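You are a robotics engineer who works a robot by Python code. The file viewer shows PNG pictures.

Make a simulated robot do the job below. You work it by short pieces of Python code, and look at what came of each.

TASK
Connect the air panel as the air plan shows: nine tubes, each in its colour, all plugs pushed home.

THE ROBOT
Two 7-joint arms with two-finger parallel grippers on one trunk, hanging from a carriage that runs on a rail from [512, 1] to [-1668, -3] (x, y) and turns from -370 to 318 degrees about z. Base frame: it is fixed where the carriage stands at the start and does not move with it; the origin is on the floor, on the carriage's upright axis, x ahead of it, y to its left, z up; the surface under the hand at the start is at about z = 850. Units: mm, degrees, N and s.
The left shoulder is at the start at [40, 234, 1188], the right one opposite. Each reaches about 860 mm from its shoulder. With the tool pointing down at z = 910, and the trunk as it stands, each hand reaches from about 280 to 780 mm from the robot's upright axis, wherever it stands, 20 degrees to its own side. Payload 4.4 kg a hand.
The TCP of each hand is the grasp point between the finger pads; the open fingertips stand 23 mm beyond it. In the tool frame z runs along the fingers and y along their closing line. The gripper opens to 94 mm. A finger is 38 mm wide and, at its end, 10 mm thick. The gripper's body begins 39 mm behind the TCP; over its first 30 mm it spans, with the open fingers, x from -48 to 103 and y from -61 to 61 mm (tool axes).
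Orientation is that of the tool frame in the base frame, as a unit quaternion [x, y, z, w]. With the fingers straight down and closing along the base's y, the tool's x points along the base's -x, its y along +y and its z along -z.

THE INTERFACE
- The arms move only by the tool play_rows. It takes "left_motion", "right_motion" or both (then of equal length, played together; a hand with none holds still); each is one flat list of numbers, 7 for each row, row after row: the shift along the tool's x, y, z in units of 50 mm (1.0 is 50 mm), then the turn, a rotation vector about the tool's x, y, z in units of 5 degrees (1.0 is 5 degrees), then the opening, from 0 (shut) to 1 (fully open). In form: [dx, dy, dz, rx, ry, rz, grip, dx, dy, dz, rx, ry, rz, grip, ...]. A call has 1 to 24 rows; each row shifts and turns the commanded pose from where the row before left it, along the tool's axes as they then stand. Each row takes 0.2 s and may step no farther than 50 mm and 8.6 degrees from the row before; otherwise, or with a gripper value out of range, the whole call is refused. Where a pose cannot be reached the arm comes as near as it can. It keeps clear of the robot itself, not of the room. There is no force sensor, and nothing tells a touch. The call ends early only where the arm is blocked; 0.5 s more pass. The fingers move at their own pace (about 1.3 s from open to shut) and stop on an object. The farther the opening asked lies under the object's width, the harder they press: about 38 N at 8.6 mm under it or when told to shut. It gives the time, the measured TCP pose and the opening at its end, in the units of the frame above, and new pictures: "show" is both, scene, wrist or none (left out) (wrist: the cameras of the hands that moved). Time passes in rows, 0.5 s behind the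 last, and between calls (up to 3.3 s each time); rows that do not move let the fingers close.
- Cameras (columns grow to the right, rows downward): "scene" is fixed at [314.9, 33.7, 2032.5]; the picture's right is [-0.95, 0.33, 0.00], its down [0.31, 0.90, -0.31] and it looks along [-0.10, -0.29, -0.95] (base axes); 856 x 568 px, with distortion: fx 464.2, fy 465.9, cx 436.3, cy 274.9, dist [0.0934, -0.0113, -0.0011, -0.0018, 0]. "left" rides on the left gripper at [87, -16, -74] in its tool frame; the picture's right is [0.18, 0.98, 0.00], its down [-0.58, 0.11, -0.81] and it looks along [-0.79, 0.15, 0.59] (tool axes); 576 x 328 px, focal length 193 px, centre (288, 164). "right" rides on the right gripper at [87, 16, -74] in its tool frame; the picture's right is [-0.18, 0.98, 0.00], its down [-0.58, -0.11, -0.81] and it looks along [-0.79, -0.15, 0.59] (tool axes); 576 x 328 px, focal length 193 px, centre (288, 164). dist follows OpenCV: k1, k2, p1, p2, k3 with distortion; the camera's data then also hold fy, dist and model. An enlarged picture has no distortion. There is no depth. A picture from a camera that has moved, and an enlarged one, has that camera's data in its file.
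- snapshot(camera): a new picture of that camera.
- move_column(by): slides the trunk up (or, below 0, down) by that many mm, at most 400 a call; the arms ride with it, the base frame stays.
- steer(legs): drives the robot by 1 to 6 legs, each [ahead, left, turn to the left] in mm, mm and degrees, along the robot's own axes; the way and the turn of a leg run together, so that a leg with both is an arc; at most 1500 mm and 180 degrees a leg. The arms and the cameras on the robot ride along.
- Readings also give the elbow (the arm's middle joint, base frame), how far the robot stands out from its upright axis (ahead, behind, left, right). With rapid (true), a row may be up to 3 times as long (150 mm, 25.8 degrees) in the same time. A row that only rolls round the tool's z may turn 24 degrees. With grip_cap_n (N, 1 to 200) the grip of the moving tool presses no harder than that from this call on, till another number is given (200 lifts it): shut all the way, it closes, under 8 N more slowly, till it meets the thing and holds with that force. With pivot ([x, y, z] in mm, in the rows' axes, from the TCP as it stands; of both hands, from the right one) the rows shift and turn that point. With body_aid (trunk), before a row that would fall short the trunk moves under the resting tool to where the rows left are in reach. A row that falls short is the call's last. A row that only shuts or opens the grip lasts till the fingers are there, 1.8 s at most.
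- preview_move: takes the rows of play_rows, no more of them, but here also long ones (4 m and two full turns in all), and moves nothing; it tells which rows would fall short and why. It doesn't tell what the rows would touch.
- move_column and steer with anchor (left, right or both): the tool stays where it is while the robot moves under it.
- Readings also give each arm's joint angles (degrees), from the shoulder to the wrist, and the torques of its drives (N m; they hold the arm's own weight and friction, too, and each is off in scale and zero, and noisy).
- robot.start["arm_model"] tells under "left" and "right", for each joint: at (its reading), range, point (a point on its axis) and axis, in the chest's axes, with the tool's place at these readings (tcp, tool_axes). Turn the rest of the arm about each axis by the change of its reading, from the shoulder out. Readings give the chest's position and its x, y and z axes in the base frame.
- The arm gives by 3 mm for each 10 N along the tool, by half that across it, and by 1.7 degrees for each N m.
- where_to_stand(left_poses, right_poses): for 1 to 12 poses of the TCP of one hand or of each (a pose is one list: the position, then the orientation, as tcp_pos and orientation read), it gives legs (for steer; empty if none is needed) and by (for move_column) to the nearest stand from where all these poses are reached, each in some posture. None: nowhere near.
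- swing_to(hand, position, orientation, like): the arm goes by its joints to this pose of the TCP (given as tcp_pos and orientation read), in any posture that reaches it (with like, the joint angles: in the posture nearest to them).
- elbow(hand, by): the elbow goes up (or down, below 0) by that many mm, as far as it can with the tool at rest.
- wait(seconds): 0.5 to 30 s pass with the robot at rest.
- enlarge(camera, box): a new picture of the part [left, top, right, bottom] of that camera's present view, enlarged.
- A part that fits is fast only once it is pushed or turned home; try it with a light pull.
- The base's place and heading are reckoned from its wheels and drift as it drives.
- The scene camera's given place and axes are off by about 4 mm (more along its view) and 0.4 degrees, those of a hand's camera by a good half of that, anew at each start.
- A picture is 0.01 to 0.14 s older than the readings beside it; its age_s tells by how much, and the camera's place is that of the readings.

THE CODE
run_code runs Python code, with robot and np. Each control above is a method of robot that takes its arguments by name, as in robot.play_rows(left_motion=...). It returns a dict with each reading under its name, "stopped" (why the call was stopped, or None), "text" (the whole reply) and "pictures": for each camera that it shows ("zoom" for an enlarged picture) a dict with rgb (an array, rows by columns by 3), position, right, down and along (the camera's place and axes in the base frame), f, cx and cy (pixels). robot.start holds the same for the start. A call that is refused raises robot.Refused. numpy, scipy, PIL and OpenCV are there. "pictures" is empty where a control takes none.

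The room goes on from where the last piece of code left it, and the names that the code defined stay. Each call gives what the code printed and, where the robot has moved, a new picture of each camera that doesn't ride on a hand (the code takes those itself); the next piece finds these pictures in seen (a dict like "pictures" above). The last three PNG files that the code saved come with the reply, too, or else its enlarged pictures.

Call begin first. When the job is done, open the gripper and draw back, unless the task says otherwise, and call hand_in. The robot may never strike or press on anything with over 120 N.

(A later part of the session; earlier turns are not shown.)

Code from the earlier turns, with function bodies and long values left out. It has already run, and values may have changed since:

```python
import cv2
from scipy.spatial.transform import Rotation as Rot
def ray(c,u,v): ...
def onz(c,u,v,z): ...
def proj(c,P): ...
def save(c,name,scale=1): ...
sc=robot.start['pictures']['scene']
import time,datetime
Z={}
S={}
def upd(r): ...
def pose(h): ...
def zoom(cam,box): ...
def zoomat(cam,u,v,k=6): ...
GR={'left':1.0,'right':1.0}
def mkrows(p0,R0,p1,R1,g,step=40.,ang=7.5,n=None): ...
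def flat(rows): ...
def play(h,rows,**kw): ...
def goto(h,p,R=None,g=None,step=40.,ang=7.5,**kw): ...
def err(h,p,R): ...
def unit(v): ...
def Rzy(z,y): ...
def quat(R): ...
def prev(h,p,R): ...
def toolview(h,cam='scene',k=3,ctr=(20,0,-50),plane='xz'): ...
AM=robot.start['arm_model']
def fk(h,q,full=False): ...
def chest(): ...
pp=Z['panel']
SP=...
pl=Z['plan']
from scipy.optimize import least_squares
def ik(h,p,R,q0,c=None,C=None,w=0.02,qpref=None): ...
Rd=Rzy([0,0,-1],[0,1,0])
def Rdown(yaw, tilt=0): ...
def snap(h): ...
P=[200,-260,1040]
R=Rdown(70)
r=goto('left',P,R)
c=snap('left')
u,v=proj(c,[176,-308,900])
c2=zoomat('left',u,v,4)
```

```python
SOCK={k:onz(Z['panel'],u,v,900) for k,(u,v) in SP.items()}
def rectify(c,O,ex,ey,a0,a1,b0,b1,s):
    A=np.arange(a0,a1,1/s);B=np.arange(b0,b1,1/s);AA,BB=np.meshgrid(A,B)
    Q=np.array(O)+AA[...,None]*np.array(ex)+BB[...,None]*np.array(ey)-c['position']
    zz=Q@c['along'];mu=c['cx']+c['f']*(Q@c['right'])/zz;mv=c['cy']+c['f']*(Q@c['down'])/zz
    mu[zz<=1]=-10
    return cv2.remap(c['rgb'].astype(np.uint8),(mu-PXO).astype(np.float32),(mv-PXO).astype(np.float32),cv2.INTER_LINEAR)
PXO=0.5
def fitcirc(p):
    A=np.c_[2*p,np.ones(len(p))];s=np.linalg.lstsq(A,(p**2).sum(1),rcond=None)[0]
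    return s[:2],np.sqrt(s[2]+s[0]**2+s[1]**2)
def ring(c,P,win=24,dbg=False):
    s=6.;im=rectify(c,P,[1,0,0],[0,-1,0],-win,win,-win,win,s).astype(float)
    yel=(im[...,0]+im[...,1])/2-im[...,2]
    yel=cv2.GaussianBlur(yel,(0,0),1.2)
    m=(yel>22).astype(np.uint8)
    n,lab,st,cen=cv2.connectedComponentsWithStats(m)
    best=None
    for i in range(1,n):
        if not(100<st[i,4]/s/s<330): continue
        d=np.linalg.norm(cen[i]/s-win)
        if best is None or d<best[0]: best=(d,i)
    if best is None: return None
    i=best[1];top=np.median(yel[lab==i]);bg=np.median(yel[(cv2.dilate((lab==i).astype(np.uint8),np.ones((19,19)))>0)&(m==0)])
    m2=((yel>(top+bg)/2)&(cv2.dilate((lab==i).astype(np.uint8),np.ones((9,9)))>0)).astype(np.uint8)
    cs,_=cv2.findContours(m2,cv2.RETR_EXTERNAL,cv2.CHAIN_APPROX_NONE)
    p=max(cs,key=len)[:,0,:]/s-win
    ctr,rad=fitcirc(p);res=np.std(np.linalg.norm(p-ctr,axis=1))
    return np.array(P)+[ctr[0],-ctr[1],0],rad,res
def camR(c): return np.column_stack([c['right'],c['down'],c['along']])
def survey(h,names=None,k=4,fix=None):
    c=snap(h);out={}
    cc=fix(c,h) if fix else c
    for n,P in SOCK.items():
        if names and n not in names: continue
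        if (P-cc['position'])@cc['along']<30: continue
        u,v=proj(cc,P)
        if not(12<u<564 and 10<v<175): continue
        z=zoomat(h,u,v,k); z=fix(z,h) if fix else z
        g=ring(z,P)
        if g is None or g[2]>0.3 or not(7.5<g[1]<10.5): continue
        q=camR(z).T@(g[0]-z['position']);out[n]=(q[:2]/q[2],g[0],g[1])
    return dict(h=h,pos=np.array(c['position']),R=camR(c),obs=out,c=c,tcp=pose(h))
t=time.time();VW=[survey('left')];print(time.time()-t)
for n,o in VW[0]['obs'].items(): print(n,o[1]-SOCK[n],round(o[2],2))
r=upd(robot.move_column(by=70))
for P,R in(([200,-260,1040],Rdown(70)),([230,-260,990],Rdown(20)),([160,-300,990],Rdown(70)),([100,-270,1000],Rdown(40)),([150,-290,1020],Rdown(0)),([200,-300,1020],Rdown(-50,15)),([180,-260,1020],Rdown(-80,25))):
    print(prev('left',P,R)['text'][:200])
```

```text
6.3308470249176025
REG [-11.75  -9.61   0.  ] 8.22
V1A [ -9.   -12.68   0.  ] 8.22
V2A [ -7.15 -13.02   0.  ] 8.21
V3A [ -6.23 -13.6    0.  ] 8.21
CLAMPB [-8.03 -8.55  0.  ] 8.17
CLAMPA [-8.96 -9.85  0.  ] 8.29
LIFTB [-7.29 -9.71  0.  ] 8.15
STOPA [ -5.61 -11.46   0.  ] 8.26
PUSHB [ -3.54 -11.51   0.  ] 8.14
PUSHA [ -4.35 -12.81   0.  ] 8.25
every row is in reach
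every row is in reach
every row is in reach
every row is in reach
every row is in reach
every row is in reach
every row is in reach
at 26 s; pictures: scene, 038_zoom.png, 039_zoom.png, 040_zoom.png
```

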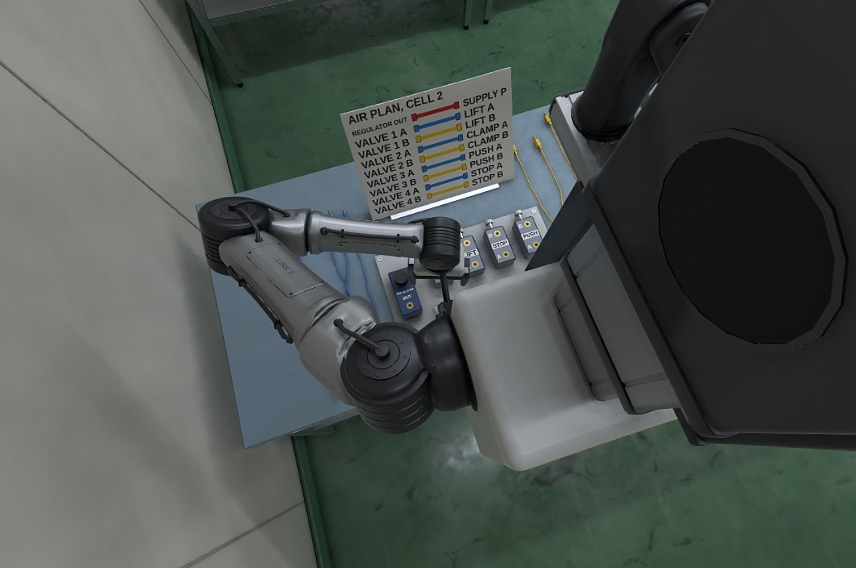

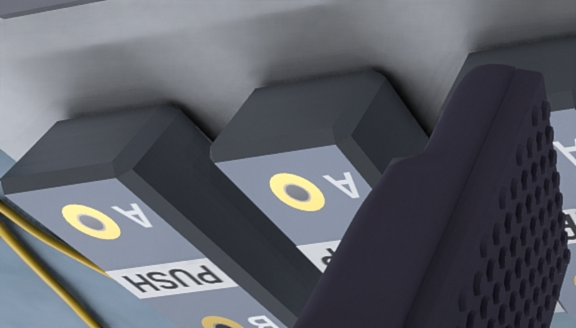

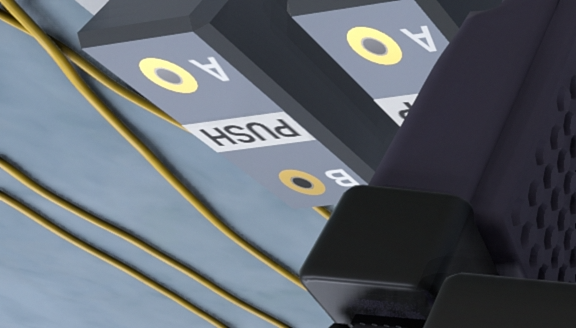

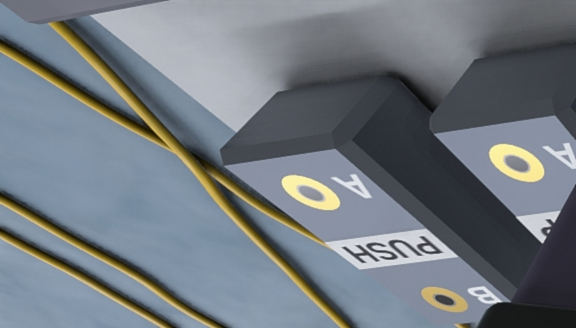

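```python
for k in SOCK: SOCK[k]=SOCK[k]+[-7,-11,0]
for P,R in(([230,-260,1000],Rdown(20)),([160,-300,1000],Rdown(70)),([100,-270,1010],Rdown(40)),([150,-290,1030],Rdown(0)),([200,-300,1030],Rdown(-50,15)),([150,-260,1030],Rdown(-80,25)),([120,-230,990],Rdown(-60,20))):
    goto('left',P,R);VW.append(survey('left'));print(err('left',P,R),S['left_joint angles'],S['left_elbow'],len(VW[-1]['obs']))
save(VW[-2]['c'],'a.png',1.5);save(VW[-1]['c'],'b.png',1.5);save(VW[-4]['c'],'c.png',1.5)
```

```text
(array([-1.4, -0.5,  0.2]), array([-0.11, -0.02, -0.42])) [67.8, 31.0, -127.0, 124.7, 42.8, -66.3, 41.3] [504.9, -347.1, 1313.1] 4
(array([ 0.8, -0.4,  1.4]), array([0.09, 0.07, 0.3 ])) [58.1, 25.5, -109.7, 115.0, 48.4, -75.3, 81.4] [471.6, -337.7, 1267.7] 6
(array([-0.2,  0.5, -0.3]), array([-0.11, -0.04, -0.48])) [61.8, 13.8, -115.1, 113.8, 50.8, -75.6, 61.8] [392.9, -363.3, 1271.7] 11
(array([ 0.1, -0.1, -1.7]), array([0.  , 0.34, 0.11])) [73.3, 18.5, -123.8, 119.8, 53.9, -66.6, 24.8] [429.8, -389.1, 1334.4] 11
(array([ 0.3, -0.2,  0.6]), array([-0.27, -0.31,  0.17])) [76.7, 30.2, -126.4, 119.1, 66.5, -49.4, -43.4] [502.3, -368.4, 1364.0] 13
(array([1.1, 0.3, 2.2]), array([0.35, 0.03, 0.14])) [76.0, 18.9, -126.6, 113.7, 86.2, -51.0, -77.5] [429.9, -392.3, 1355.0] 9
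(array([-1.5,  0.5, -2.1]), array([-0.1 ,  0.  ,  0.06])) [68.0, 16.1, -126.5, 113.6, 64.5, -48.4, -43.2] [412.1, -377.6, 1298.1] 8
at 37 s; pictures: scene, a.png, b.png, c.png
```

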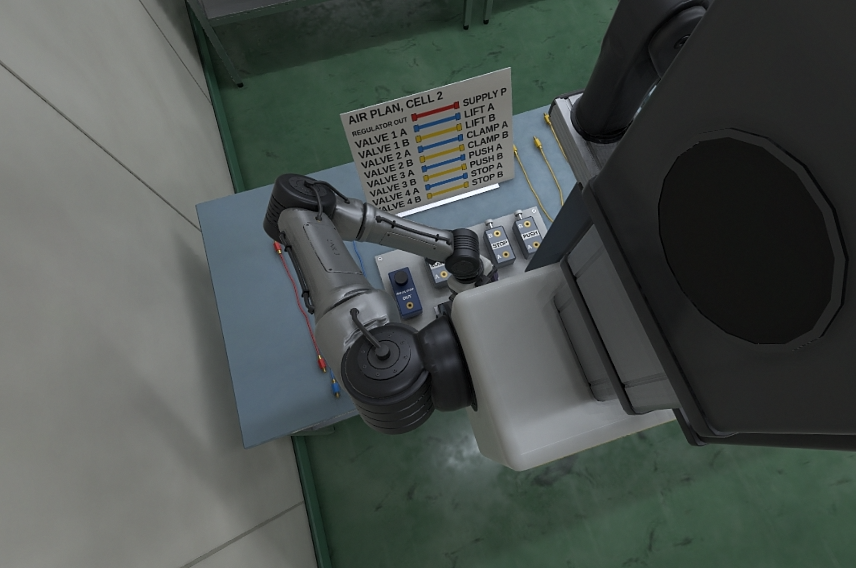

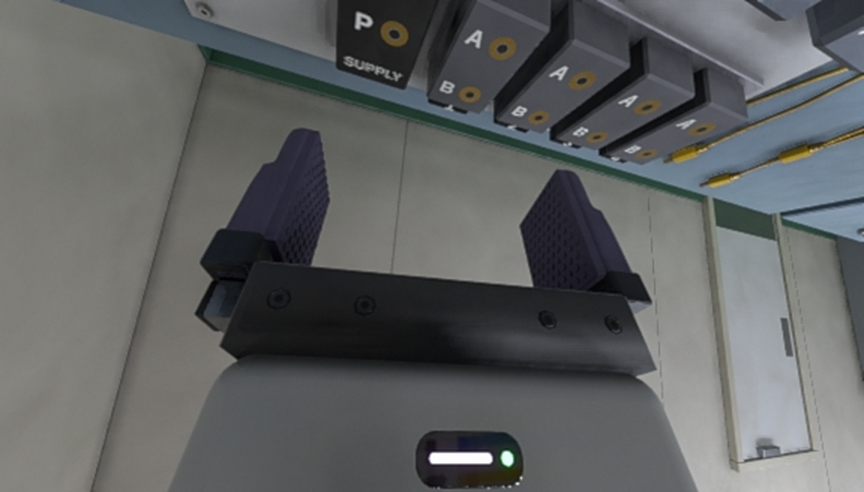

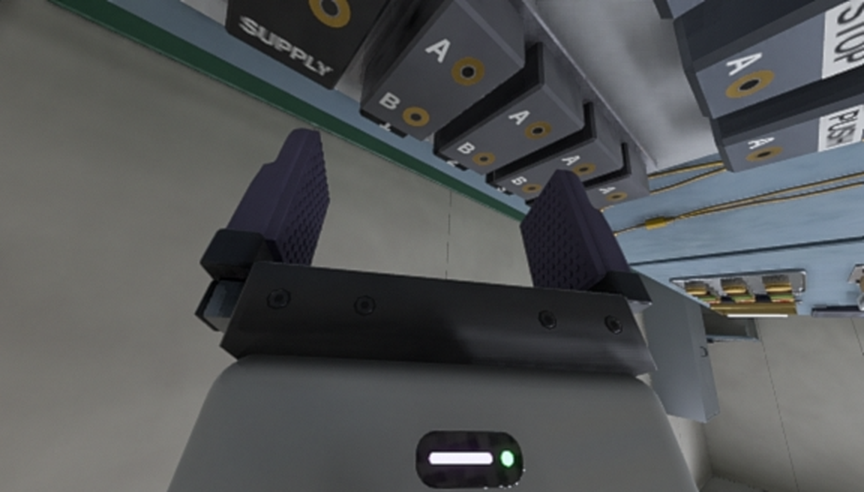

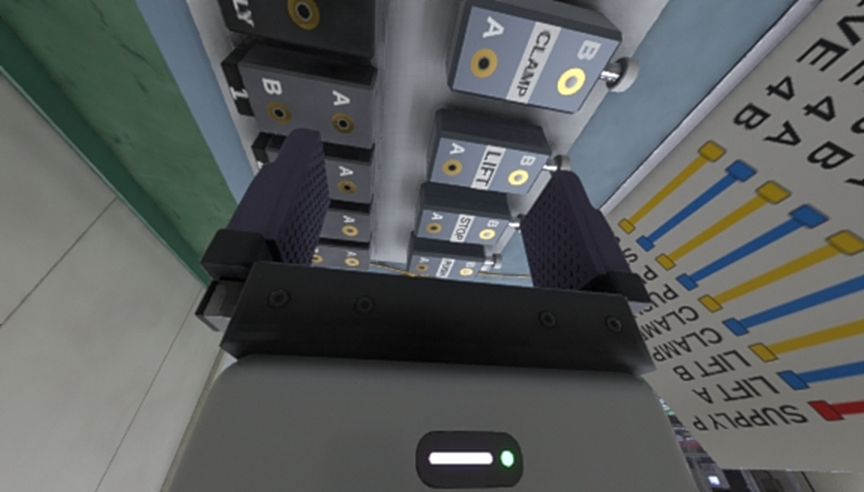

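```python
goto('left',[420,-330,1150],Rdown(20))
CMD={h:pose(h) for h in('left','right')}
def gc(h,p,R=None,g=None,step=40.,ang=7.5,**kw):
    p0,R0=CMD[h]
    if R is None: R=R0
    if g is not None: GR[h]=g
    p=np.array(p,float)
    r=play(h,mkrows(p0,R0,p,R,GR[h],step,ang),**kw)
    CMD[h]=(p,R)
    e=err(h,p,R)
    if r.get('stopped') or np.linalg.norm(e[0])>6 or np.linalg.norm(e[1])>2: print('!!',h,e,r['text'][-400:])
    return r
print(S['right_tcp_pos'],S['right_joint angles'])
for P,R in(([-100,-300,1100],Rdown(120)),([-20,-260,1010],Rdown(130)),([20,-300,1010],Rdown(100)),([0,-290,1030],Rdown(180)),([100,-270,1020],Rdown(150)),([150,-280,1020],Rdown(185)),([50,-280,1060],Rdown(240,5)),([100,-250,1020],Rdown(265,0))):
    t=prev('right',P,R)['text']
    if not t.startswith('every'): print(t);break
    gc('right',P,R);VW.append(survey('right'));print(err('right',P,R),S['right_joint angles'],S['right_elbow'],len(VW[-1]['obs']))
save(VW[-2]['c'],'a.png',1.5);save(VW[-4]['c'],'c.png',1.5)
```

```text
[-315.2, -333.9, 1399.4] [40.1, 79.7, -15.1, 128.1, 99.8, -114.8, 45.1]
(array([-0.3,  1.3,  1. ]), array([ 0.06,  0.1 , -0.1 ])) [26.0, 48.6, -57.8, 135.2, 48.0, -100.6, 39.7] [-397.9, -166.3, 1223.4] 8
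(array([0.3, 1.4, 0.2]), array([0.1 , 0.21, 0.05])) [21.2, 36.3, -70.9, 125.8, 31.8, -96.6, 35.1] [-330.3, -158.5, 1166.0] 9
(array([0.5, 0. , 0.7]), array([ 0.25, -0.06, -0.02])) [18.7, 26.2, -62.0, 118.2, 29.5, -102.1, 57.1] [-272.3, -161.5, 1128.4] 6
(array([2.1, 0.9, 0.1]), array([ 0.  ,  0.  , -0.11])) [36.0, 34.6, -81.5, 123.4, 40.5, -93.5, -7.0] [-319.9, -229.4, 1194.4] 10
(array([ 0.9,  1.6, -1.5]), array([-0.17, -0.19, -0.16])) [28.7, 18.0, -78.2, 115.5, 32.5, -101.9, 23.7] [-220.0, -215.6, 1141.4] 7
(array([0.2, 1. , 1.2]), array([-0.01,  0.34,  0.16])) [37.8, 11.1, -86.7, 108.3, 38.7, -97.8, -4.0] [-177.8, -266.6, 1162.4] 4
(array([0.3, 2.1, 1. ]), array([-0.03,  0.09, -0.09])) [51.0, 28.2, -94.4, 123.6, 52.9, -87.7, -54.2] [-284.1, -300.6, 1240.8] 8
(array([-0.4,  1.2,  0.1]), array([ 0.08, -0.08,  0.13])) [51.3, 17.4, -104.6, 117.8, 45.1, -86.7, -69.3] [-217.4, -315.6, 1220.4] 10
at 54 s; pictures: scene, a.png, c.png
```

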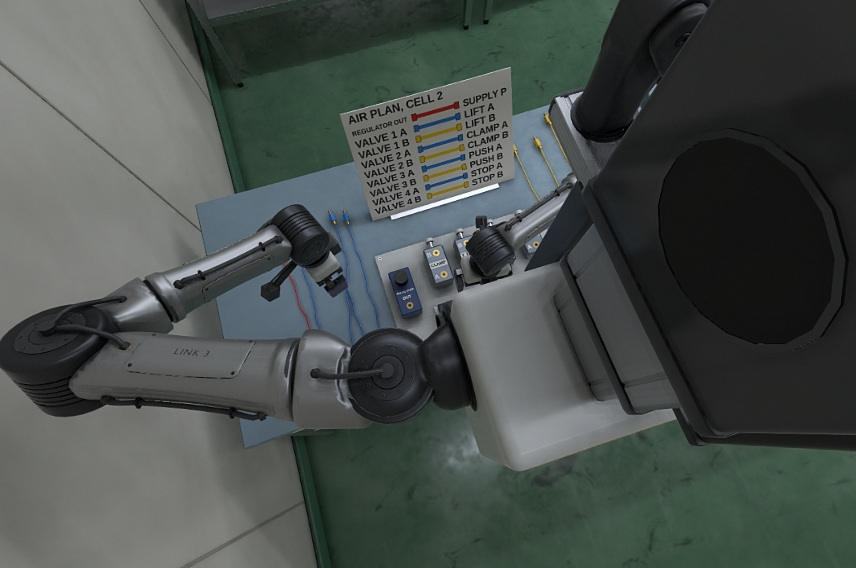

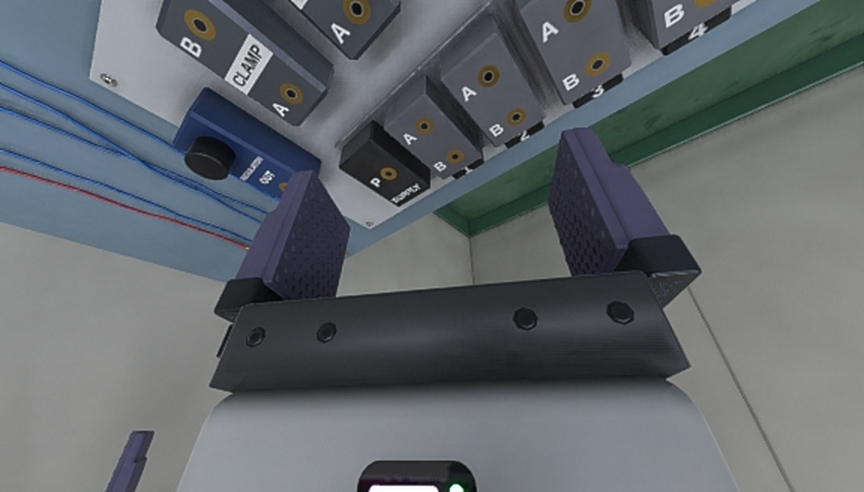

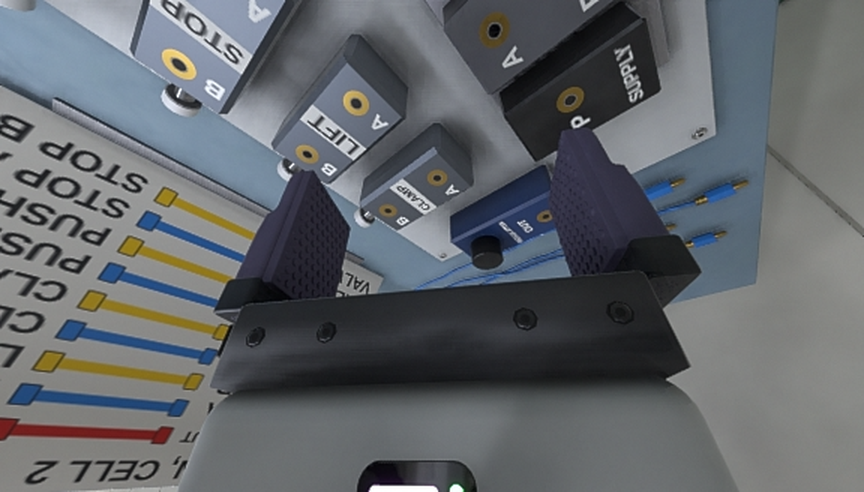

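```python
NM=list(SOCK)
def nominal_mount(h):
    T=[];Rr=[]
    for v in VW:
        if v['h']==h:
            p,R=v['tcp'];T.append(R.T@(v['pos']-p));Rr.append(R.T@v['R'])
    return np.mean(T,0),Rot.from_matrix(np.array(Rr)).mean().as_matrix(),np.std(T,0)
NOM={h:nominal_mount(h) for h in('left','right')};print(NOM)
def rv(x): return Rot.from_rotvec(np.radians(x)).as_matrix()
def ba():
    x0=np.r_[np.array([SOCK[n] for n in NM]).ravel(),np.zeros(12),np.zeros(6*len(VW))]
    def f(x):
        X=x[:54].reshape(18,3);M={'left':x[54:60],'right':x[60:66]};V=x[66:].reshape(-1,6);res=[]
        for v,e in zip(VW,V):
            t0,R0,_=NOM[v['h']];m=M[v['h']]
            Rt=v['R']@R0.T;pt=v['pos']-Rt@t0
            Rt=rv(e[3:])@Rt;pt=pt+e[:3]
            pc=pt+Rt@(t0+m[:3]);Rc=Rt@R0@rv(m[3:])
            for n,o in v['obs'].items():
                q=Rc.T@(X[NM.index(n)]-pc);res+=list((q[:2]/q[2]-o[0])/0.0008)
        return np.r_[res,(V/np.array([.8]*3+[.15]*3)).ravel(),x[54:66]/np.array(([2.5]*3+[.3]*3)*2),(x[:54]-x0[:54])/30]
    s=least_squares(f,x0,loss='soft_l1',f_scale=2.)
    return s
s=ba();x=s.x;no=2*sum(len(v['obs']) for v in VW)
print('rms',np.sqrt(np.mean(s.fun[:no]**2)),np.abs(s.fun[:no]).max())
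for n,P in zip(NM,x[:54].reshape(18,3)): print(n,P)
print(x[54:60],x[60:66]);print(x[66:].reshape(-1,6))
cov=np.linalg.inv(s.jac.T@s.jac);print(np.sqrt(np.diag(cov))[:66])
```

```text
{'left': (array([ 87.46, -15.94, -74.32]), array([[ 0.18, -0.58, -0.79],
       [ 0.98,  0.11,  0.15],
       [-0.  , -0.81,  0.59]]), array([0.88, 0.76, 1.09])), 'right': (array([ 87.86,  17.03, -73.34]), array([[-0.18, -0.58, -0.79],
       [ 0.98, -0.11, -0.15],
       [-0.  , -0.81,  0.59]]), array([1.03, 0.8 , 1.25]))}
rms 0.17151262936784087 0.6423968656448473
REG [ 270.94 -269.99  897.25]
SUP [ 170.67 -209.59  897.14]
V1A [ 103.5  -227.41  897.18]
V1B [ 103.63 -181.31  897.16]
V2A [  37.37 -227.22  897.2 ]
V2B [  37.5  -181.13  897.2 ]
V3A [ -28.81 -227.03  897.25]
V3B [ -28.71 -180.81  897.19]
V4A [ -94.81 -226.84  897.4 ]
V4B [ -95.03 -180.56  897.16]
CLAMPB [ 163.03 -381.87  897.19]
CLAMPA [ 163.26 -319.81  897.17]
LIFTB [  77.87 -381.65  897.17]
LIFTA [  78.09 -319.57  897.17]
STOPB [  -7.3  -381.36  897.19]
STOPA [  -7.09 -319.26  897.27]
PUSHB [ -92.47 -381.06  897.34]
PUSHA [ -92.25 -318.98  897.36]
[ 0.14 -1.42 -0.24 -0.05 -0.43  0.1 ] [-2.65 -3.42  2.43  0.05 -0.16  0.01]
[[-0.27 -0.25  0.88 -0.04 -0.   -0.1 ]
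 [ 0.68  0.42  0.26  0.   -0.01 -0.11]
 [ 0.41  1.93 -0.27  0.06 -0.03 -0.07]
 [-0.93  0.51  0.61  0.01  0.02  0.15]
 [-0.29  0.34 -0.68 -0.07  0.05  0.1 ]
 [-0.4   0.15 -0.49  0.02 -0.09  0.21]
 [-2.03 -0.4  -0.37 -0.09  0.06 -0.02]
 [-0.52  1.12  0.55  0.14  0.01 -0.27]
 [-0.65  0.01 -0.15 -0.04 -0.05  0.16]
 [ 1.    0.24 -1.49  0.04  0.06 -0.08]
 [ 0.51  0.11  0.1  -0.06  0.05  0.01]
 [ 0.15 -0.63  0.4   0.01 -0.04 -0.08]
 [ 1.67 -0.13 -0.46  0.04 -0.    0.02]
 [ 1.42 -0.68 -0.38 -0.04  0.    0.02]
 [-0.92 -1.94  0.98 -0.09 -0.03  0.02]
 [ 0.26 -0.71  0.38 -0.    0.12 -0.07]]
[0.63 0.55 1.64 0.4  0.42 1.62 0.32 0.36 1.62 0.36 0.43 1.62 0.36 0.39 1.62 0.39 0.46 1.63 0.49 0.48 1.63 0.53 0.54 1.65 0.84 0.64 1.69 0.77 0.67
 1.68 0.5  0.53 1.62 0.42 0.42 1.61 0.47 0.51 1.62 0.38 0.4  1.62 0.56 0.57 1.63 0.48 0.46 1.62 0.74 0.69 1.66 0.67 0.61 1.64 0.61 0.53 1.51 0.08
 0.14 0.09 0.58 0.52 1.55 0.08 0.13 0.1 ]
at 54 s; pictures: none, as the robot has not moved
```

```python
SOCK={n:P.copy() for n,P in zip(NM,x[:54].reshape(18,3))}
for n in SOCK: SOCK[n][2]=897.2
MNT={'left':(NOM['left'][0]+x[54:57],NOM['left'][1]@rv(x[57:60])),'right':(NOM['right'][0]+x[60:63],NOM['right'][1]@rv(x[63:66]))}
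import pickle
def dump(): pickle.dump(dict(SOCK=SOCK,MNT=MNT),open('cal.pkl','wb'))
dump()
EST={h:CMD[h] for h in CMD}; NF={h:1 for h in CMD}
def resync(h): CMD[h]=pose(h);NF[h]=1
def filt(h):
    p,R=CMD[h];e=err(h,p,R);NF[h]+=1;g=max(1/NF[h],0.15)
    CMD[h]=(p+g*e[0],rv(g*e[1])@R)
def gc(h,p,R=None,g=None,step=40.,ang=7.5,f=True,**kw):
    p0,R0=CMD[h]
    if R is None: R=R0
    if g is not None: GR[h]=g
    p=np.array(p,float)
    r=play(h,mkrows(p0,R0,p,R,GR[h],step,ang),**kw)
    CMD[h]=(p,R)
    e=err(h,p,R)
    if r.get('stopped') or np.linalg.norm(e[0])>6 or np.linalg.norm(e[1])>2:
        print('!!',h,e,r['text'][-400:]); raise RuntimeError('move fell short')
    if f: filt(h)
    return r
def fix(c,h,T=None):
    p,R=CMD[h] if T is None else T
    t,Rm=MNT[h];c=dict(c);Rc=R@Rm
    c['position']=p+R@t;c['right'],c['down'],c['along']=Rc.T
    return c
def look(h,P,k=4):
    c=fix(dict(f=193.2,cx=288.,cy=164.),h);u,v=proj(c,P)
    return fix(zoomat(h,u,v,k),h)
def column(by):
    upd(robot.move_column(by=by))
    for h in CMD:
        p,R=CMD[h];CMD[h]=(p+[0,0,by],R);NF[h]=min(NF[h],3);filt(h)
gc('right',[-50,-330,1150],Rdown(240,0))
column(-70)
# scene->work frame
def fit2d(A,B):
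    a=A[:,:2]-A[:,:2].mean(0);b=B[:,:2]-B[:,:2].mean(0)
    th=np.arctan2((a[:,0]*b[:,1]-a[:,1]*b[:,0]).sum(),(a*b).sum());Rz=rv([0,0,np.degrees(th)])
    t=B.mean(0)-Rz@A.mean(0);t[2]=0;return Rz,t
A=np.array([onz(Z['panel'],*SP[n],897.2) for n in NM]);B=np.array([SOCK[n] for n in NM]);S2W=fit2d(A,B)
print(np.abs((S2W[0]@A.T).T+S2W[1]-B).max())
def s2w(c,u,v,z): return S2W[0]@onz(c,u,v,z)+S2W[1]
Pr=s2w(Z['b2'],195,301,857);print(Pr,s2w(Z['b2'],186,281,857))
c1=[]
for P,R in((Pr+[0,-10,90],Rdown(-90)),(Pr+[-20,0,80],Rdown(-160))):
    print(prev('left',P,R)['text'][:300])
    gc('left',P,R);c1.append(look('left',Pr,5));print(S['left_joint angles'],S['left_elbow'])
save(c1[0],'a.png',1.5);save(c1[1],'b.png',1.5)
```

```text
0.5936620372650339
[ 554.88 -562.64  857.  ] [ 556.53 -573.44  857.  ]
every row is in reach
[73.7, 46.9, -113.7, 60.4, 98.6, -53.6, -166.2] [588.1, -307.7, 1298.0]
left hand would fall short: row 2, 3, 4, 5, 6, 7, 8, 9, 10, 11, 12 (row 2: joint 7 at its end (1 is at the shoulder); short by 2.0 mm and 4.0 degrees; another posture of the arm reaches the last pose; with body_aid the robot looks for a place from which the rows are in reach)
!! left (array([17.22, -8.86,  8.9 ]), array([-0.22, -0.16, 62.3 ])) ques: [13.31, 2.55, 6.67, 3.65, 0.05, 0.03, 0.05]
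right_elbow: [-377.2, -289.7, 1257.5]
left joints allow a turn about the tool's z of: [0.0, -340.0]
trunk travel left (down, up): [-525.0, 245.0]
robot x, y, heading: [102.6, 2.4, -91.0]
stands out: [682.0, 94.0, 566.0, 541.0]
chest position: [104.9, 0.4, 1386.7]
chest axes: [[-0.0145, -0.9999, -0.0001], [0.9999, -0.0145, 0.0], [0.0, -0.0001, 1.0]]
Traceback (most recent call last):
  File "code15", line 51, in <module>
    gc('left',P,R);c1.append(look('left',Pr,5));print(S['left_joint angles'],S['left_elbow'])
    ~~^^^^^^^^^^^^
  File "code15", line 22, in gc
    print('!!',h,e,r['text'][-400:]); raise RuntimeError('move fell short')
                                      ^^^^^^^^^^^^^^^^^^^^^^^^^^^^^^^^^^^^^
RuntimeError: move fell short
at 63 s; pictures: scene, 253_zoom.png
```

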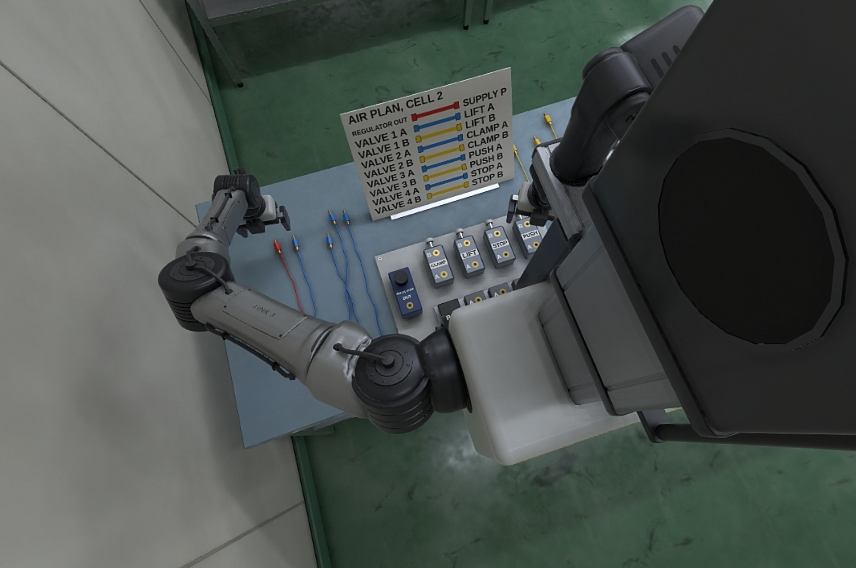

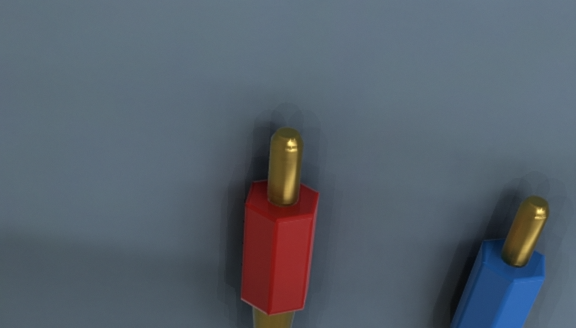

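```python
resync('left')
def chk(**m):
    t=robot.preview_move(**{h+'_motion':flat(r[:24]) for h,r in m.items()})['text']
    if not t.startswith('every'): raise RuntimeError('preview: '+t[:500])
def gc(h,p,R=None,g=None,step=40.,ang=7.5,f=True,pv=True,**kw):
    p0,R0=CMD[h]
    if R is None: R=R0
    if g is not None: GR[h]=g
    p=np.array(p,float)
    rows=mkrows(p0,R0,p,R,GR[h],step,ang)
    if pv: chk(**{h:mkrows(p0,R0,p,R,GR[h],n=min(len(rows),12))})
    r=play(h,rows,**kw)
    CMD[h]=(p,R)
    e=err(h,p,R)
    if r.get('stopped') or np.linalg.norm(e[0])>8 or np.linalg.norm(e[1])>2.5:
        print('!!',h,e,r.get('stopped')); resync(h); raise RuntimeError('move fell short')
    if f: filt(h)
    return r
c1=c1[:1]
for P,R in((Pr+[10,0,70],Rdown(0)),(Pr+[0,10,70],Rdown(90))):
    gc('left',P,R);c1.append(look('left',Pr,6));print(S['left_joint angles'],S['left_elbow'])
save(c1[1],'a.png',1.5);save(c1[2],'b.png',1.5)
```

```text
[65.0, 48.2, -100.6, 58.5, 90.7, -56.3, -77.2] [594.9, -289.2, 1267.2]
[64.9, 49.8, -100.6, 63.2, 88.4, -56.2, 16.4] [601.9, -281.4, 1275.1]
at 69 s; pictures: scene, a.png, b.png
```

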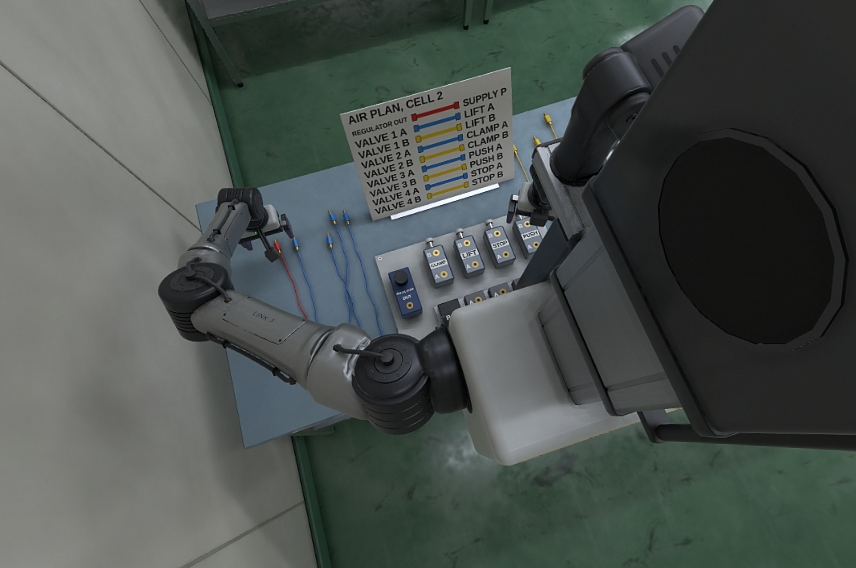

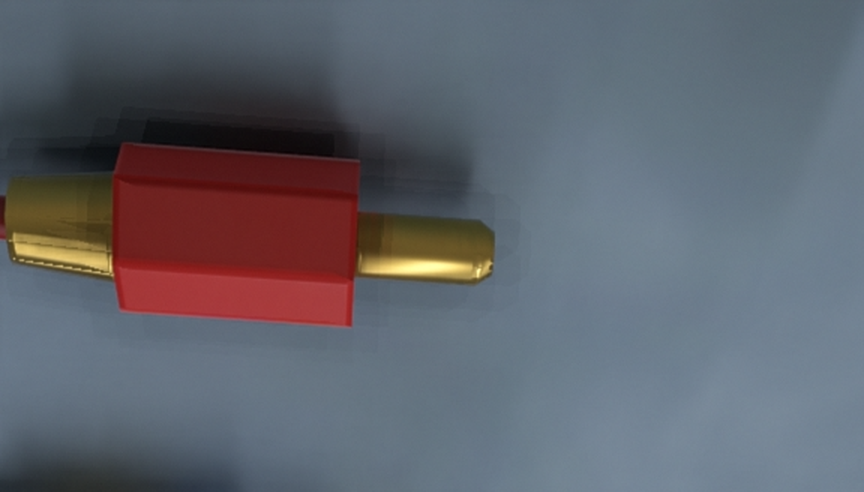

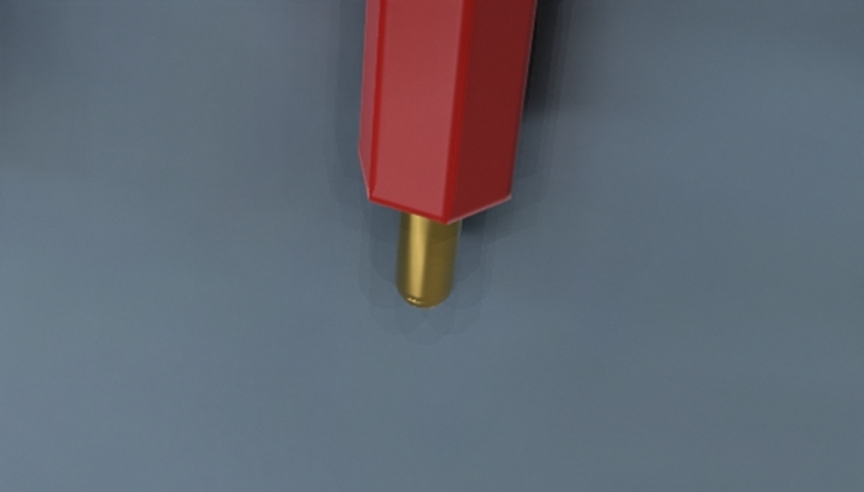

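```python
DIM=dict(rh=8.08,lb=24.,rt=3.,lt=14.,rc0=5.,rc1=4.,lc=10.,ch=1.)
def frame(d,up=(0,0,1)):
    d=unit(d);u=np.array(up,float)
    if abs(unit(u)@d)>0.95: u=np.array([1.,0,0])
    u=unit(u-d*(u@d));return np.column_stack([u,np.cross(d,u),d])   # col0: toward a hex vertex, col2: toward the tip
def parts(D=DIM):
    def circ(r,s,n=24): a=np.arange(n)*2*np.pi/n;return np.c_[r*np.cos(a),r*np.sin(a),np.full(n,s)]
    return [np.r_[circ(D['rt'],0),circ(D['rt'],D['lt']-D['ch']),circ(D['rt']-D['ch'],D['lt'])],
            np.r_[circ(D['rh'],0,6),circ(D['rh'],-D['lb'],6)],
            np.r_[circ(D['rc0'],-D['lb']),circ(D['rc1'],-D['lb']-D['lc'])]]
def projn(c,P):
    Q=np.asarray(P)-c['position'];z=Q@c['along']
    return np.stack([c['cx']+c['f']*(Q@c['right'])/z,c['cy']+c.get('fy',c['f'])*(Q@c['down'])/z],-1)-PXO
def score(rgb,col):
    a=cv2.GaussianBlur(rgb.astype(np.float32),(0,0),0.8);r,g,b=a[...,0],a[...,1],a[...,2];m=a.max(2)+25
    br=np.clip((np.minimum(r,g*1.25)-b)/m*3.2+0.2,0,1)
    if col=='red': co=np.clip((r-np.maximum(g,b))/m*2.5,0,1)
    elif col=='blue': co=np.clip(((b-r)/m-0.27)*4.5,0,1)
    else: co=br
    return np.maximum(br,co)
def contour(c,O,F,D,use=(0,1,2),ds=1.0):
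    pr=parts(D);H=[];out=[]
    for q in pr:
        uv=projn(c,O+q@F.T).astype(np.float32);H.append((cv2.convexHull(uv,returnPoints=False)[:,0],uv))
    for k in use:
        idx,uv=H[k];ctr=uv[idx].mean(0)
        for i,j in zip(idx,np.roll(idx,-1)):
            L=np.linalg.norm(pr[k][i]-pr[k][j]);e=uv[j]-uv[i]
            if np.linalg.norm(e)<1e-3: continue
            n=np.array([e[1],-e[0]])/np.linalg.norm(e)
            if n@(uv[i]-ctr)<0:n=-n
            m=max(1,int(round(L/ds)))
            for t in (np.arange(m)+.5)/m:
                w=uv[i]+t*e
                if k==2 and pr[k][i][2]<-D['lb']-1 and pr[k][j][2]<-D['lb']-1: continue
                if any(cv2.pointPolygonTest(H[o][1][H[o][0]],(float(w[0]),float(w[1])),True)>-3 for o in range(3) if o!=k): continue
                out.append((k,i,j,t,n))
    return out
def pts3(con,D):
    pr=parts(D);return np.array([pr[k][i]*(1-t)+pr[k][j]*t for k,i,j,t,n in con])
from scipy.ndimage import map_coordinates
def fitplug(cs,O,F,col,sp=(5,5,5),sr=(10,10,10),PF=None,dims=(),D=None,radii=(3,2,1,.6),occ=None,use=(0,1,2),camerr=0):
    # O: centre of the body's front face; priors sp (mm) and sr (deg) along the columns of PF
    D=dict(D or DIM);PF=F if PF is None else PF
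    scs=[score(c['rgb'],col) for c in cs];nd=len(dims);x=np.zeros(6+nd+(3*len(cs) if camerr else 0));D0=dict(D)
    def un(x):
        Dn=dict(D0)
        for k,v in zip(dims,x[6:]): Dn[k]=D0[k]+v
        return O+PF@x[:3],rv(PF@x[3:6])@F,Dn
    def sh(x,i): return x[6+nd+3*i:9+nd+3*i] if camerr else 0
    for rad in radii:
        O1,F1,D1=un(x);M=[]
        for ci,(c,s_) in enumerate(zip(cs,scs)):
            con=contour(c,O1+sh(x,ci),F1,D1,use);W=O1+sh(x,ci)+pts3(con,D1)@F1.T;uv=projn(c,W);N=np.array([q[4] for q in con])
            ppm=c['f']/((O1-c['position'])@c['along']);Rr=max(3,int(rad*ppm));w=max(2,int(.5*ppm))
            T=np.arange(-Rr-w,Rr+w+1);G=uv[:,None,:]+T[None,:,None]*N[:,None,:]
            V=map_coordinates(s_,[G[...,1],G[...,0]],order=1,cval=np.nan)
            cs_=np.c_[np.zeros(len(V)),np.cumsum(np.nan_to_num(V),1)]
            I=np.arange(w,len(T)-w);E=(cs_[:,I]-cs_[:,I-w])/w-(cs_[:,I+w+1]-cs_[:,I+1])/w
            b=(E*(1-.25*np.abs(T[I])/Rr)).argmax(1);ok=(E[np.arange(len(b)),b]>.3)&~np.isnan(V).any(1)
            if occ is not None: ok&=~occ(c,W)
            off=np.zeros(len(b))
            for i in np.where(ok)[0]:
                seg=V[i,b[i]:b[i]+2*w+1];hi,lo=seg[0],seg[-1]
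                off[i]=T[I[b[i]]]-w-.5+np.clip((seg-lo)/max(hi-lo,.2),0,1).sum()
            M.append(([q for q,o in zip(con,ok) if o],(uv+off[:,None]*N)[ok],N[ok],ppm,len(con)))
        def f(x):
            O1,F1,D1=un(x);res=[]
            for ci,(c,(con,tg,N,ppm,_)) in enumerate(zip(cs,M)):
                if len(con): res+=list(((projn(c,O1+sh(x,ci)+pts3(con,D1)@F1.T)-tg)*N).sum(1)/ppm/max(.15,rad*.2))
            return np.array(res)
        pri=np.r_[sp,sr,[2.]*nd,[camerr]*(len(x)-6-nd)]
        def ff(x):
            r=f(x);return np.r_[np.sign(r)*np.sqrt(np.log1p(r*r)),x/pri]
        s=least_squares(ff,x,max_nfev=25);x=s.x
    O1,F1,D1=un(x);r=f(x)*max(.15,rad*.2)
    ims=[]
    for ci,(c,m) in enumerate(zip(cs,M)):
        im=np.ascontiguousarray(c['rgb'].astype(np.uint8)).copy()
        for w in projn(c,O1+sh(x,ci)+pts3(contour(c,O1+sh(x,ci),F1,D1),D1)@F1.T): cv2.circle(im,(int(round(w[0])),int(round(w[1]))),1,(0,255,0),-1)
        for w in m[1]: cv2.circle(im,(int(round(w[0])),int(round(w[1]))),0,(255,0,255),-1)
        ims.append(im)
    return dict(O=O1,F=F1,D=D1,x=x,n=[(len(m[0]),m[4]) for m in M],med=float(np.median(np.abs(r))) if len(r) else 9,ims=ims,sd=np.sqrt(np.diag(np.linalg.inv(s.jac.T@s.jac)))[:6])
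def tile(ims,name,cols=2):
    ims=[cv2.resize(np.asarray(i['rgb'] if isinstance(i,dict) else i).astype(np.uint8),(576,328)) for i in ims]
    while len(ims)%cols: ims.append(np.zeros_like(ims[0]))
    save(np.vstack([np.hstack(ims[i:i+cols]) for i in range(0,len(ims),cols)]),name)
def tri(obs):
    A=np.zeros((3,3));b=np.zeros(3)
    for c,u,v in obs:
        p,d=ray(c,u,v);M=np.eye(3)-np.outer(d,d);A+=M;b+=M@p
    return np.linalg.solve(A,b)
T=tri([(c1[0],287,133),(c1[1],493/1.5,254/1.5),(c1[2],424/1.5,295/1.5)]);print(T)
d=unit([0.03,-1,0])
ft=fitplug(c1,T-14*d,frame(d),'red',dims=('rh','lb','rt','lt','rc0','rc1','ch'),camerr=.7,radii=(4,3,2,1,.6))
print({k:v for k,v in ft.items() if k!='ims'});tile(ft['ims'],'a.png')
```

```text
[ 555.45 -568.41  856.94]
{'O': array([ 554.16, -555.7 ,  856.99]), 'F': array([[ 0.16, -0.98,  0.1 ],
       [ 0.02, -0.1 , -0.99],
       [ 0.99,  0.17,  0.  ]]), 'D': {'rh': np.float64(7.537366685284207), 'lb': np.float64(22.12258299479749), 'rt': np.float64(2.866351601159347), 'lt': np.float64(12.934997815515311), 'rc0': np.float64(4.758524653130969), 'rc1': np.float64(3.700046554253132), 'lc': 10.0, 'ch': np.float64(1.139153657119205)}, 'x': array([ 0.05,  0.9 ,  1.26,  4.07,  0.45, -9.5 , -0.54, -1.88, -0.13, -1.07, -0.24, -0.3 ,  0.14,  0.56, -0.04,  0.14, -0.25,  0.08,  0.31, -0.33,
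       -0.07, -0.45]), 'n': [(111, 114), (131, 131), (79, 118)], 'med': 0.036645855919467285, 'sd': array([0.76, 0.43, 0.42, 0.07, 0.16, 0.44])}
at 69 s; pictures: a.png
```

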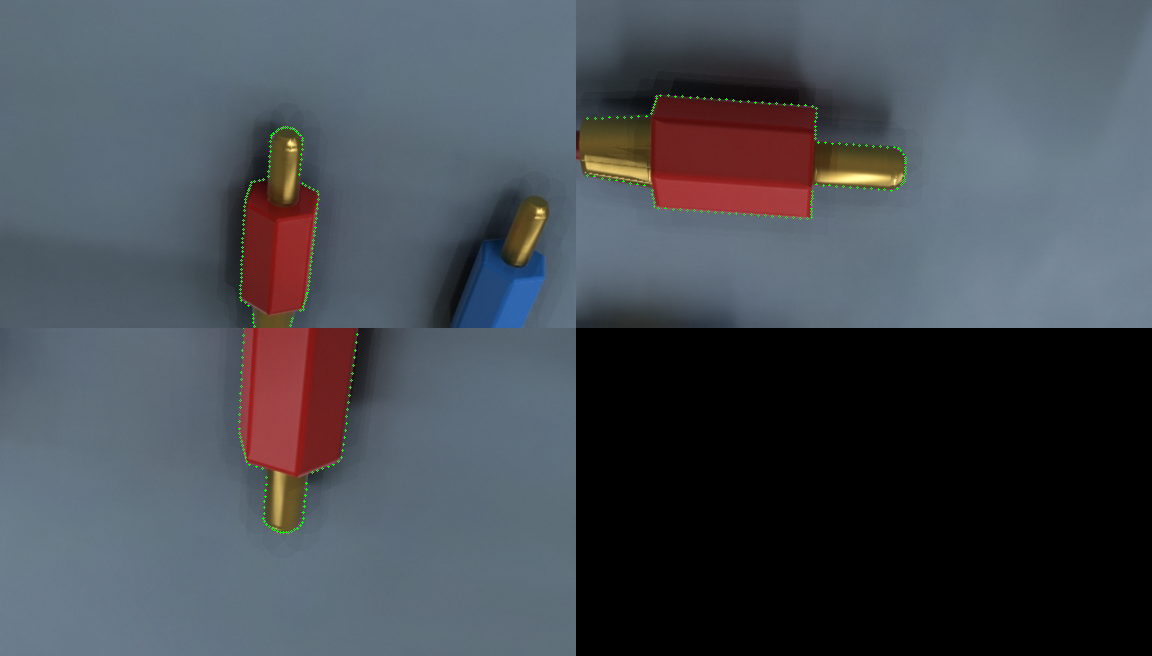

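```python
DIM.update(rh=7.52,lb=22.05,rt=2.85,lt=12.95,rc0=4.75,rc1=3.7,lc=10.,ch=1.1)
def azv(a,el=0): a=np.radians(a);el=np.radians(el);return np.array([np.cos(a)*np.cos(el),np.sin(a)*np.cos(el),np.sin(el)])
def azof(d): return float(np.degrees(np.arctan2(d[1],d[0])))
def coarse(c,O,az,col,win=12,daz=25):
    s=2.;best=None
    A=np.arange(-38,20,1/s);B=np.arange(-14,14,1/s);AA,BB=np.meshgrid(A,B)
    ins=((AA>0)&(AA<13)&(abs(BB)<2.8))|((AA<=0)&(AA>-22)&(abs(BB)<7))|((AA<=-22)&(AA>-32)&(abs(BB)<4.2))|((AA<=-32)&(abs(BB)<2))
    near=cv2.dilate(ins.astype(np.uint8),np.ones((15,15)))>0
    Tm=(ins*1.-(near&~ins)*1.).astype(np.float32);Tm[(AA>0)&(AA<20)]*=2
    for a in np.arange(az-daz,az+daz+.1,3):
        ex=azv(a);ey=np.cross([0,0,1],ex)
        im=score(rectify(c,O,ex,ey,-38-win,20+win,-14-win,14+win,s),col).astype(np.float32)
        m=cv2.matchTemplate(im,Tm,cv2.TM_CCORR);j,i=np.unravel_index(m.argmax(),m.shape)
        v=m.max()/Tm[Tm>0].sum()
        if best is None or v>best[0]: best=(v,O+ex*(i/s-win)+ey*(j/s-win),a)
    return best
def findplug(h,O,az,col,k=4,win=12,daz=25,sz=.4,sp=1.):
    O=np.array(O,float);c=look(h,O-6*azv(az),k)
    v,O1,a=coarse(c,O,az,col,win,daz);best=None
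    for roll in(0,20,40):
        F=frame(azv(a));ft=fitplug([c],O1,rv(F[:,2]*roll)@F,col,sp=(sz,4,4),sr=(6,sp,15),PF=F,radii=(2,1,.6))
        if best is None or ft['med']<best['med']: best=ft
    best['c']=c;best['az']=azof(best['F'][:,2]);best['v']=v
    print('plug',best['O'],'az %.1f el %.1f'%(best['az'],np.degrees(np.arcsin(best['F'][2,2]))),'v %.2f'%v,best['n'],'med %.3f'%best['med'])
    return best
O=s2w(Z['b1'],235,298,857);az=azof(s2w(Z['b1'],247,329,857)-s2w(Z['b1'],209,228,857));print(O,az)
GH=np.array([-21.,0,19.])   # plug's front-face centre in the holder's tool frame
R=Rdown(az)
gc('left',O-R@GH+[0,0,110],R,g=1)
gc('left',O-R@GH+[0,0,45],R);print(S['left_joint angles'])
ft=findplug('left',O,az,'red');save(ft['ims'][0],'a.png',1.5);save(snap('left'),'b.png',1.5)
```

```text
[ 521.08 -200.86  857.  ] 95.54287126477125
[46.4, 84.1, -114.5, 124.8, 32.4, -44.1, 74.4]
plug [ 516.14 -198.21  857.19] az 95.5 el -0.3 v 0.76 [(111, 111)] med 0.046
at 73 s; pictures: scene, a.png, b.png
```

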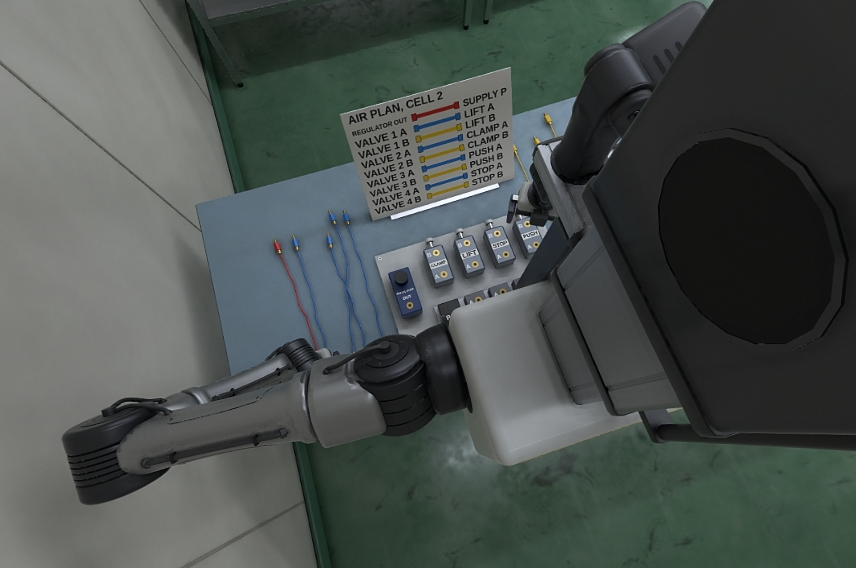

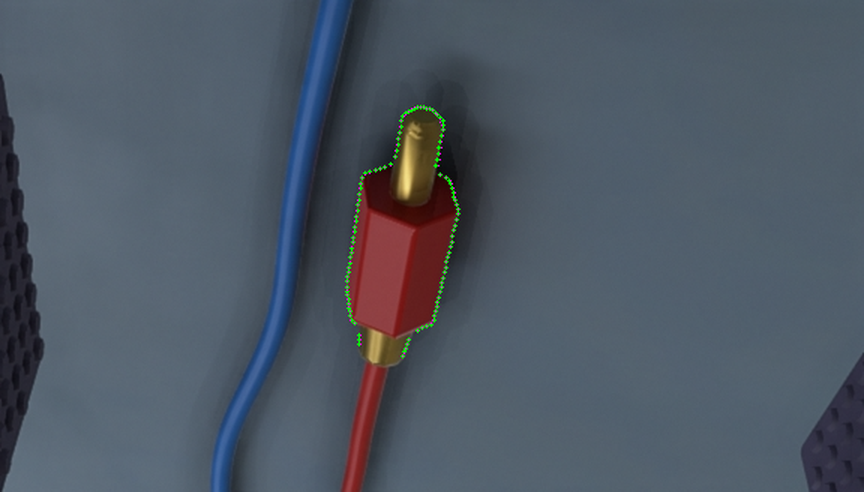

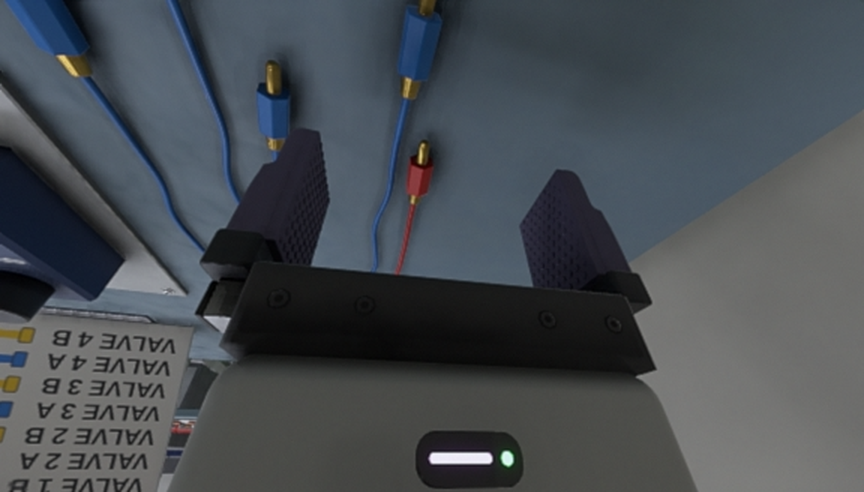

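```python
def footprint(h,ft,gap=16,k=2,G=None):
    G=GH if G is None else G
    c=look(h,ft['O']+15*azv(ft['az']),k);ex=azv(ft['az']);ey=np.cross(ex,[0,0,1]);s=4.
    im=rectify(c,ft['O']-[0,0,2],ex,ey,-50,94,-41,41,s)
    for sg in(1,-1):
        a0=-G[0]-19;cv2.rectangle(im,(int((a0+50)*s),int((sg*gap/2+41)*s)),(int((a0+38+50)*s),int((sg*(gap/2+10)+41)*s)),(0,255,0),1)
    return im
def fingerlines(h,c,gap=None):
    p,R=CMD[h];gap=S[h+'_finger_gap'] if gap is None else gap
    im=c['rgb'].astype(np.uint8).copy()
    for sg in(1,-1):
        for Q in([[19,sg*gap/2,-30],[19,sg*gap/2,23],[-19,sg*gap/2,23],[-19,sg*gap/2,-30]],[[19,sg*gap/2,23],[19,sg*(gap/2+10),23],[19,sg*(gap/2+10),3]]):
            uv=projn(c,p+np.array(Q)@R.T);cv2.polylines(im,[np.round(uv*8).astype(np.int32)],False,(0,255,0),1,cv2.LINE_AA,3)
    return im
a=footprint('left',ft)
gc('left',CMD['left'][0],g=0.3);r=play('left',[[0]*6+[.3]]*3)
c=look('left',CMD['left'][0]+CMD['left'][1]@[0,0,12],2.5)
b=fingerlines('left',c);print(S['left_finger_gap'],S['left_elbow'])
b=np.clip(255*(b/255.)**.6,0,255)
save(a,'a.png',1.3);save(b,'b.png',1.6)
```

```text
28.3 [705.6, -90.3, 1331.7]
at 75 s; pictures: scene, a.png, b.png
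```

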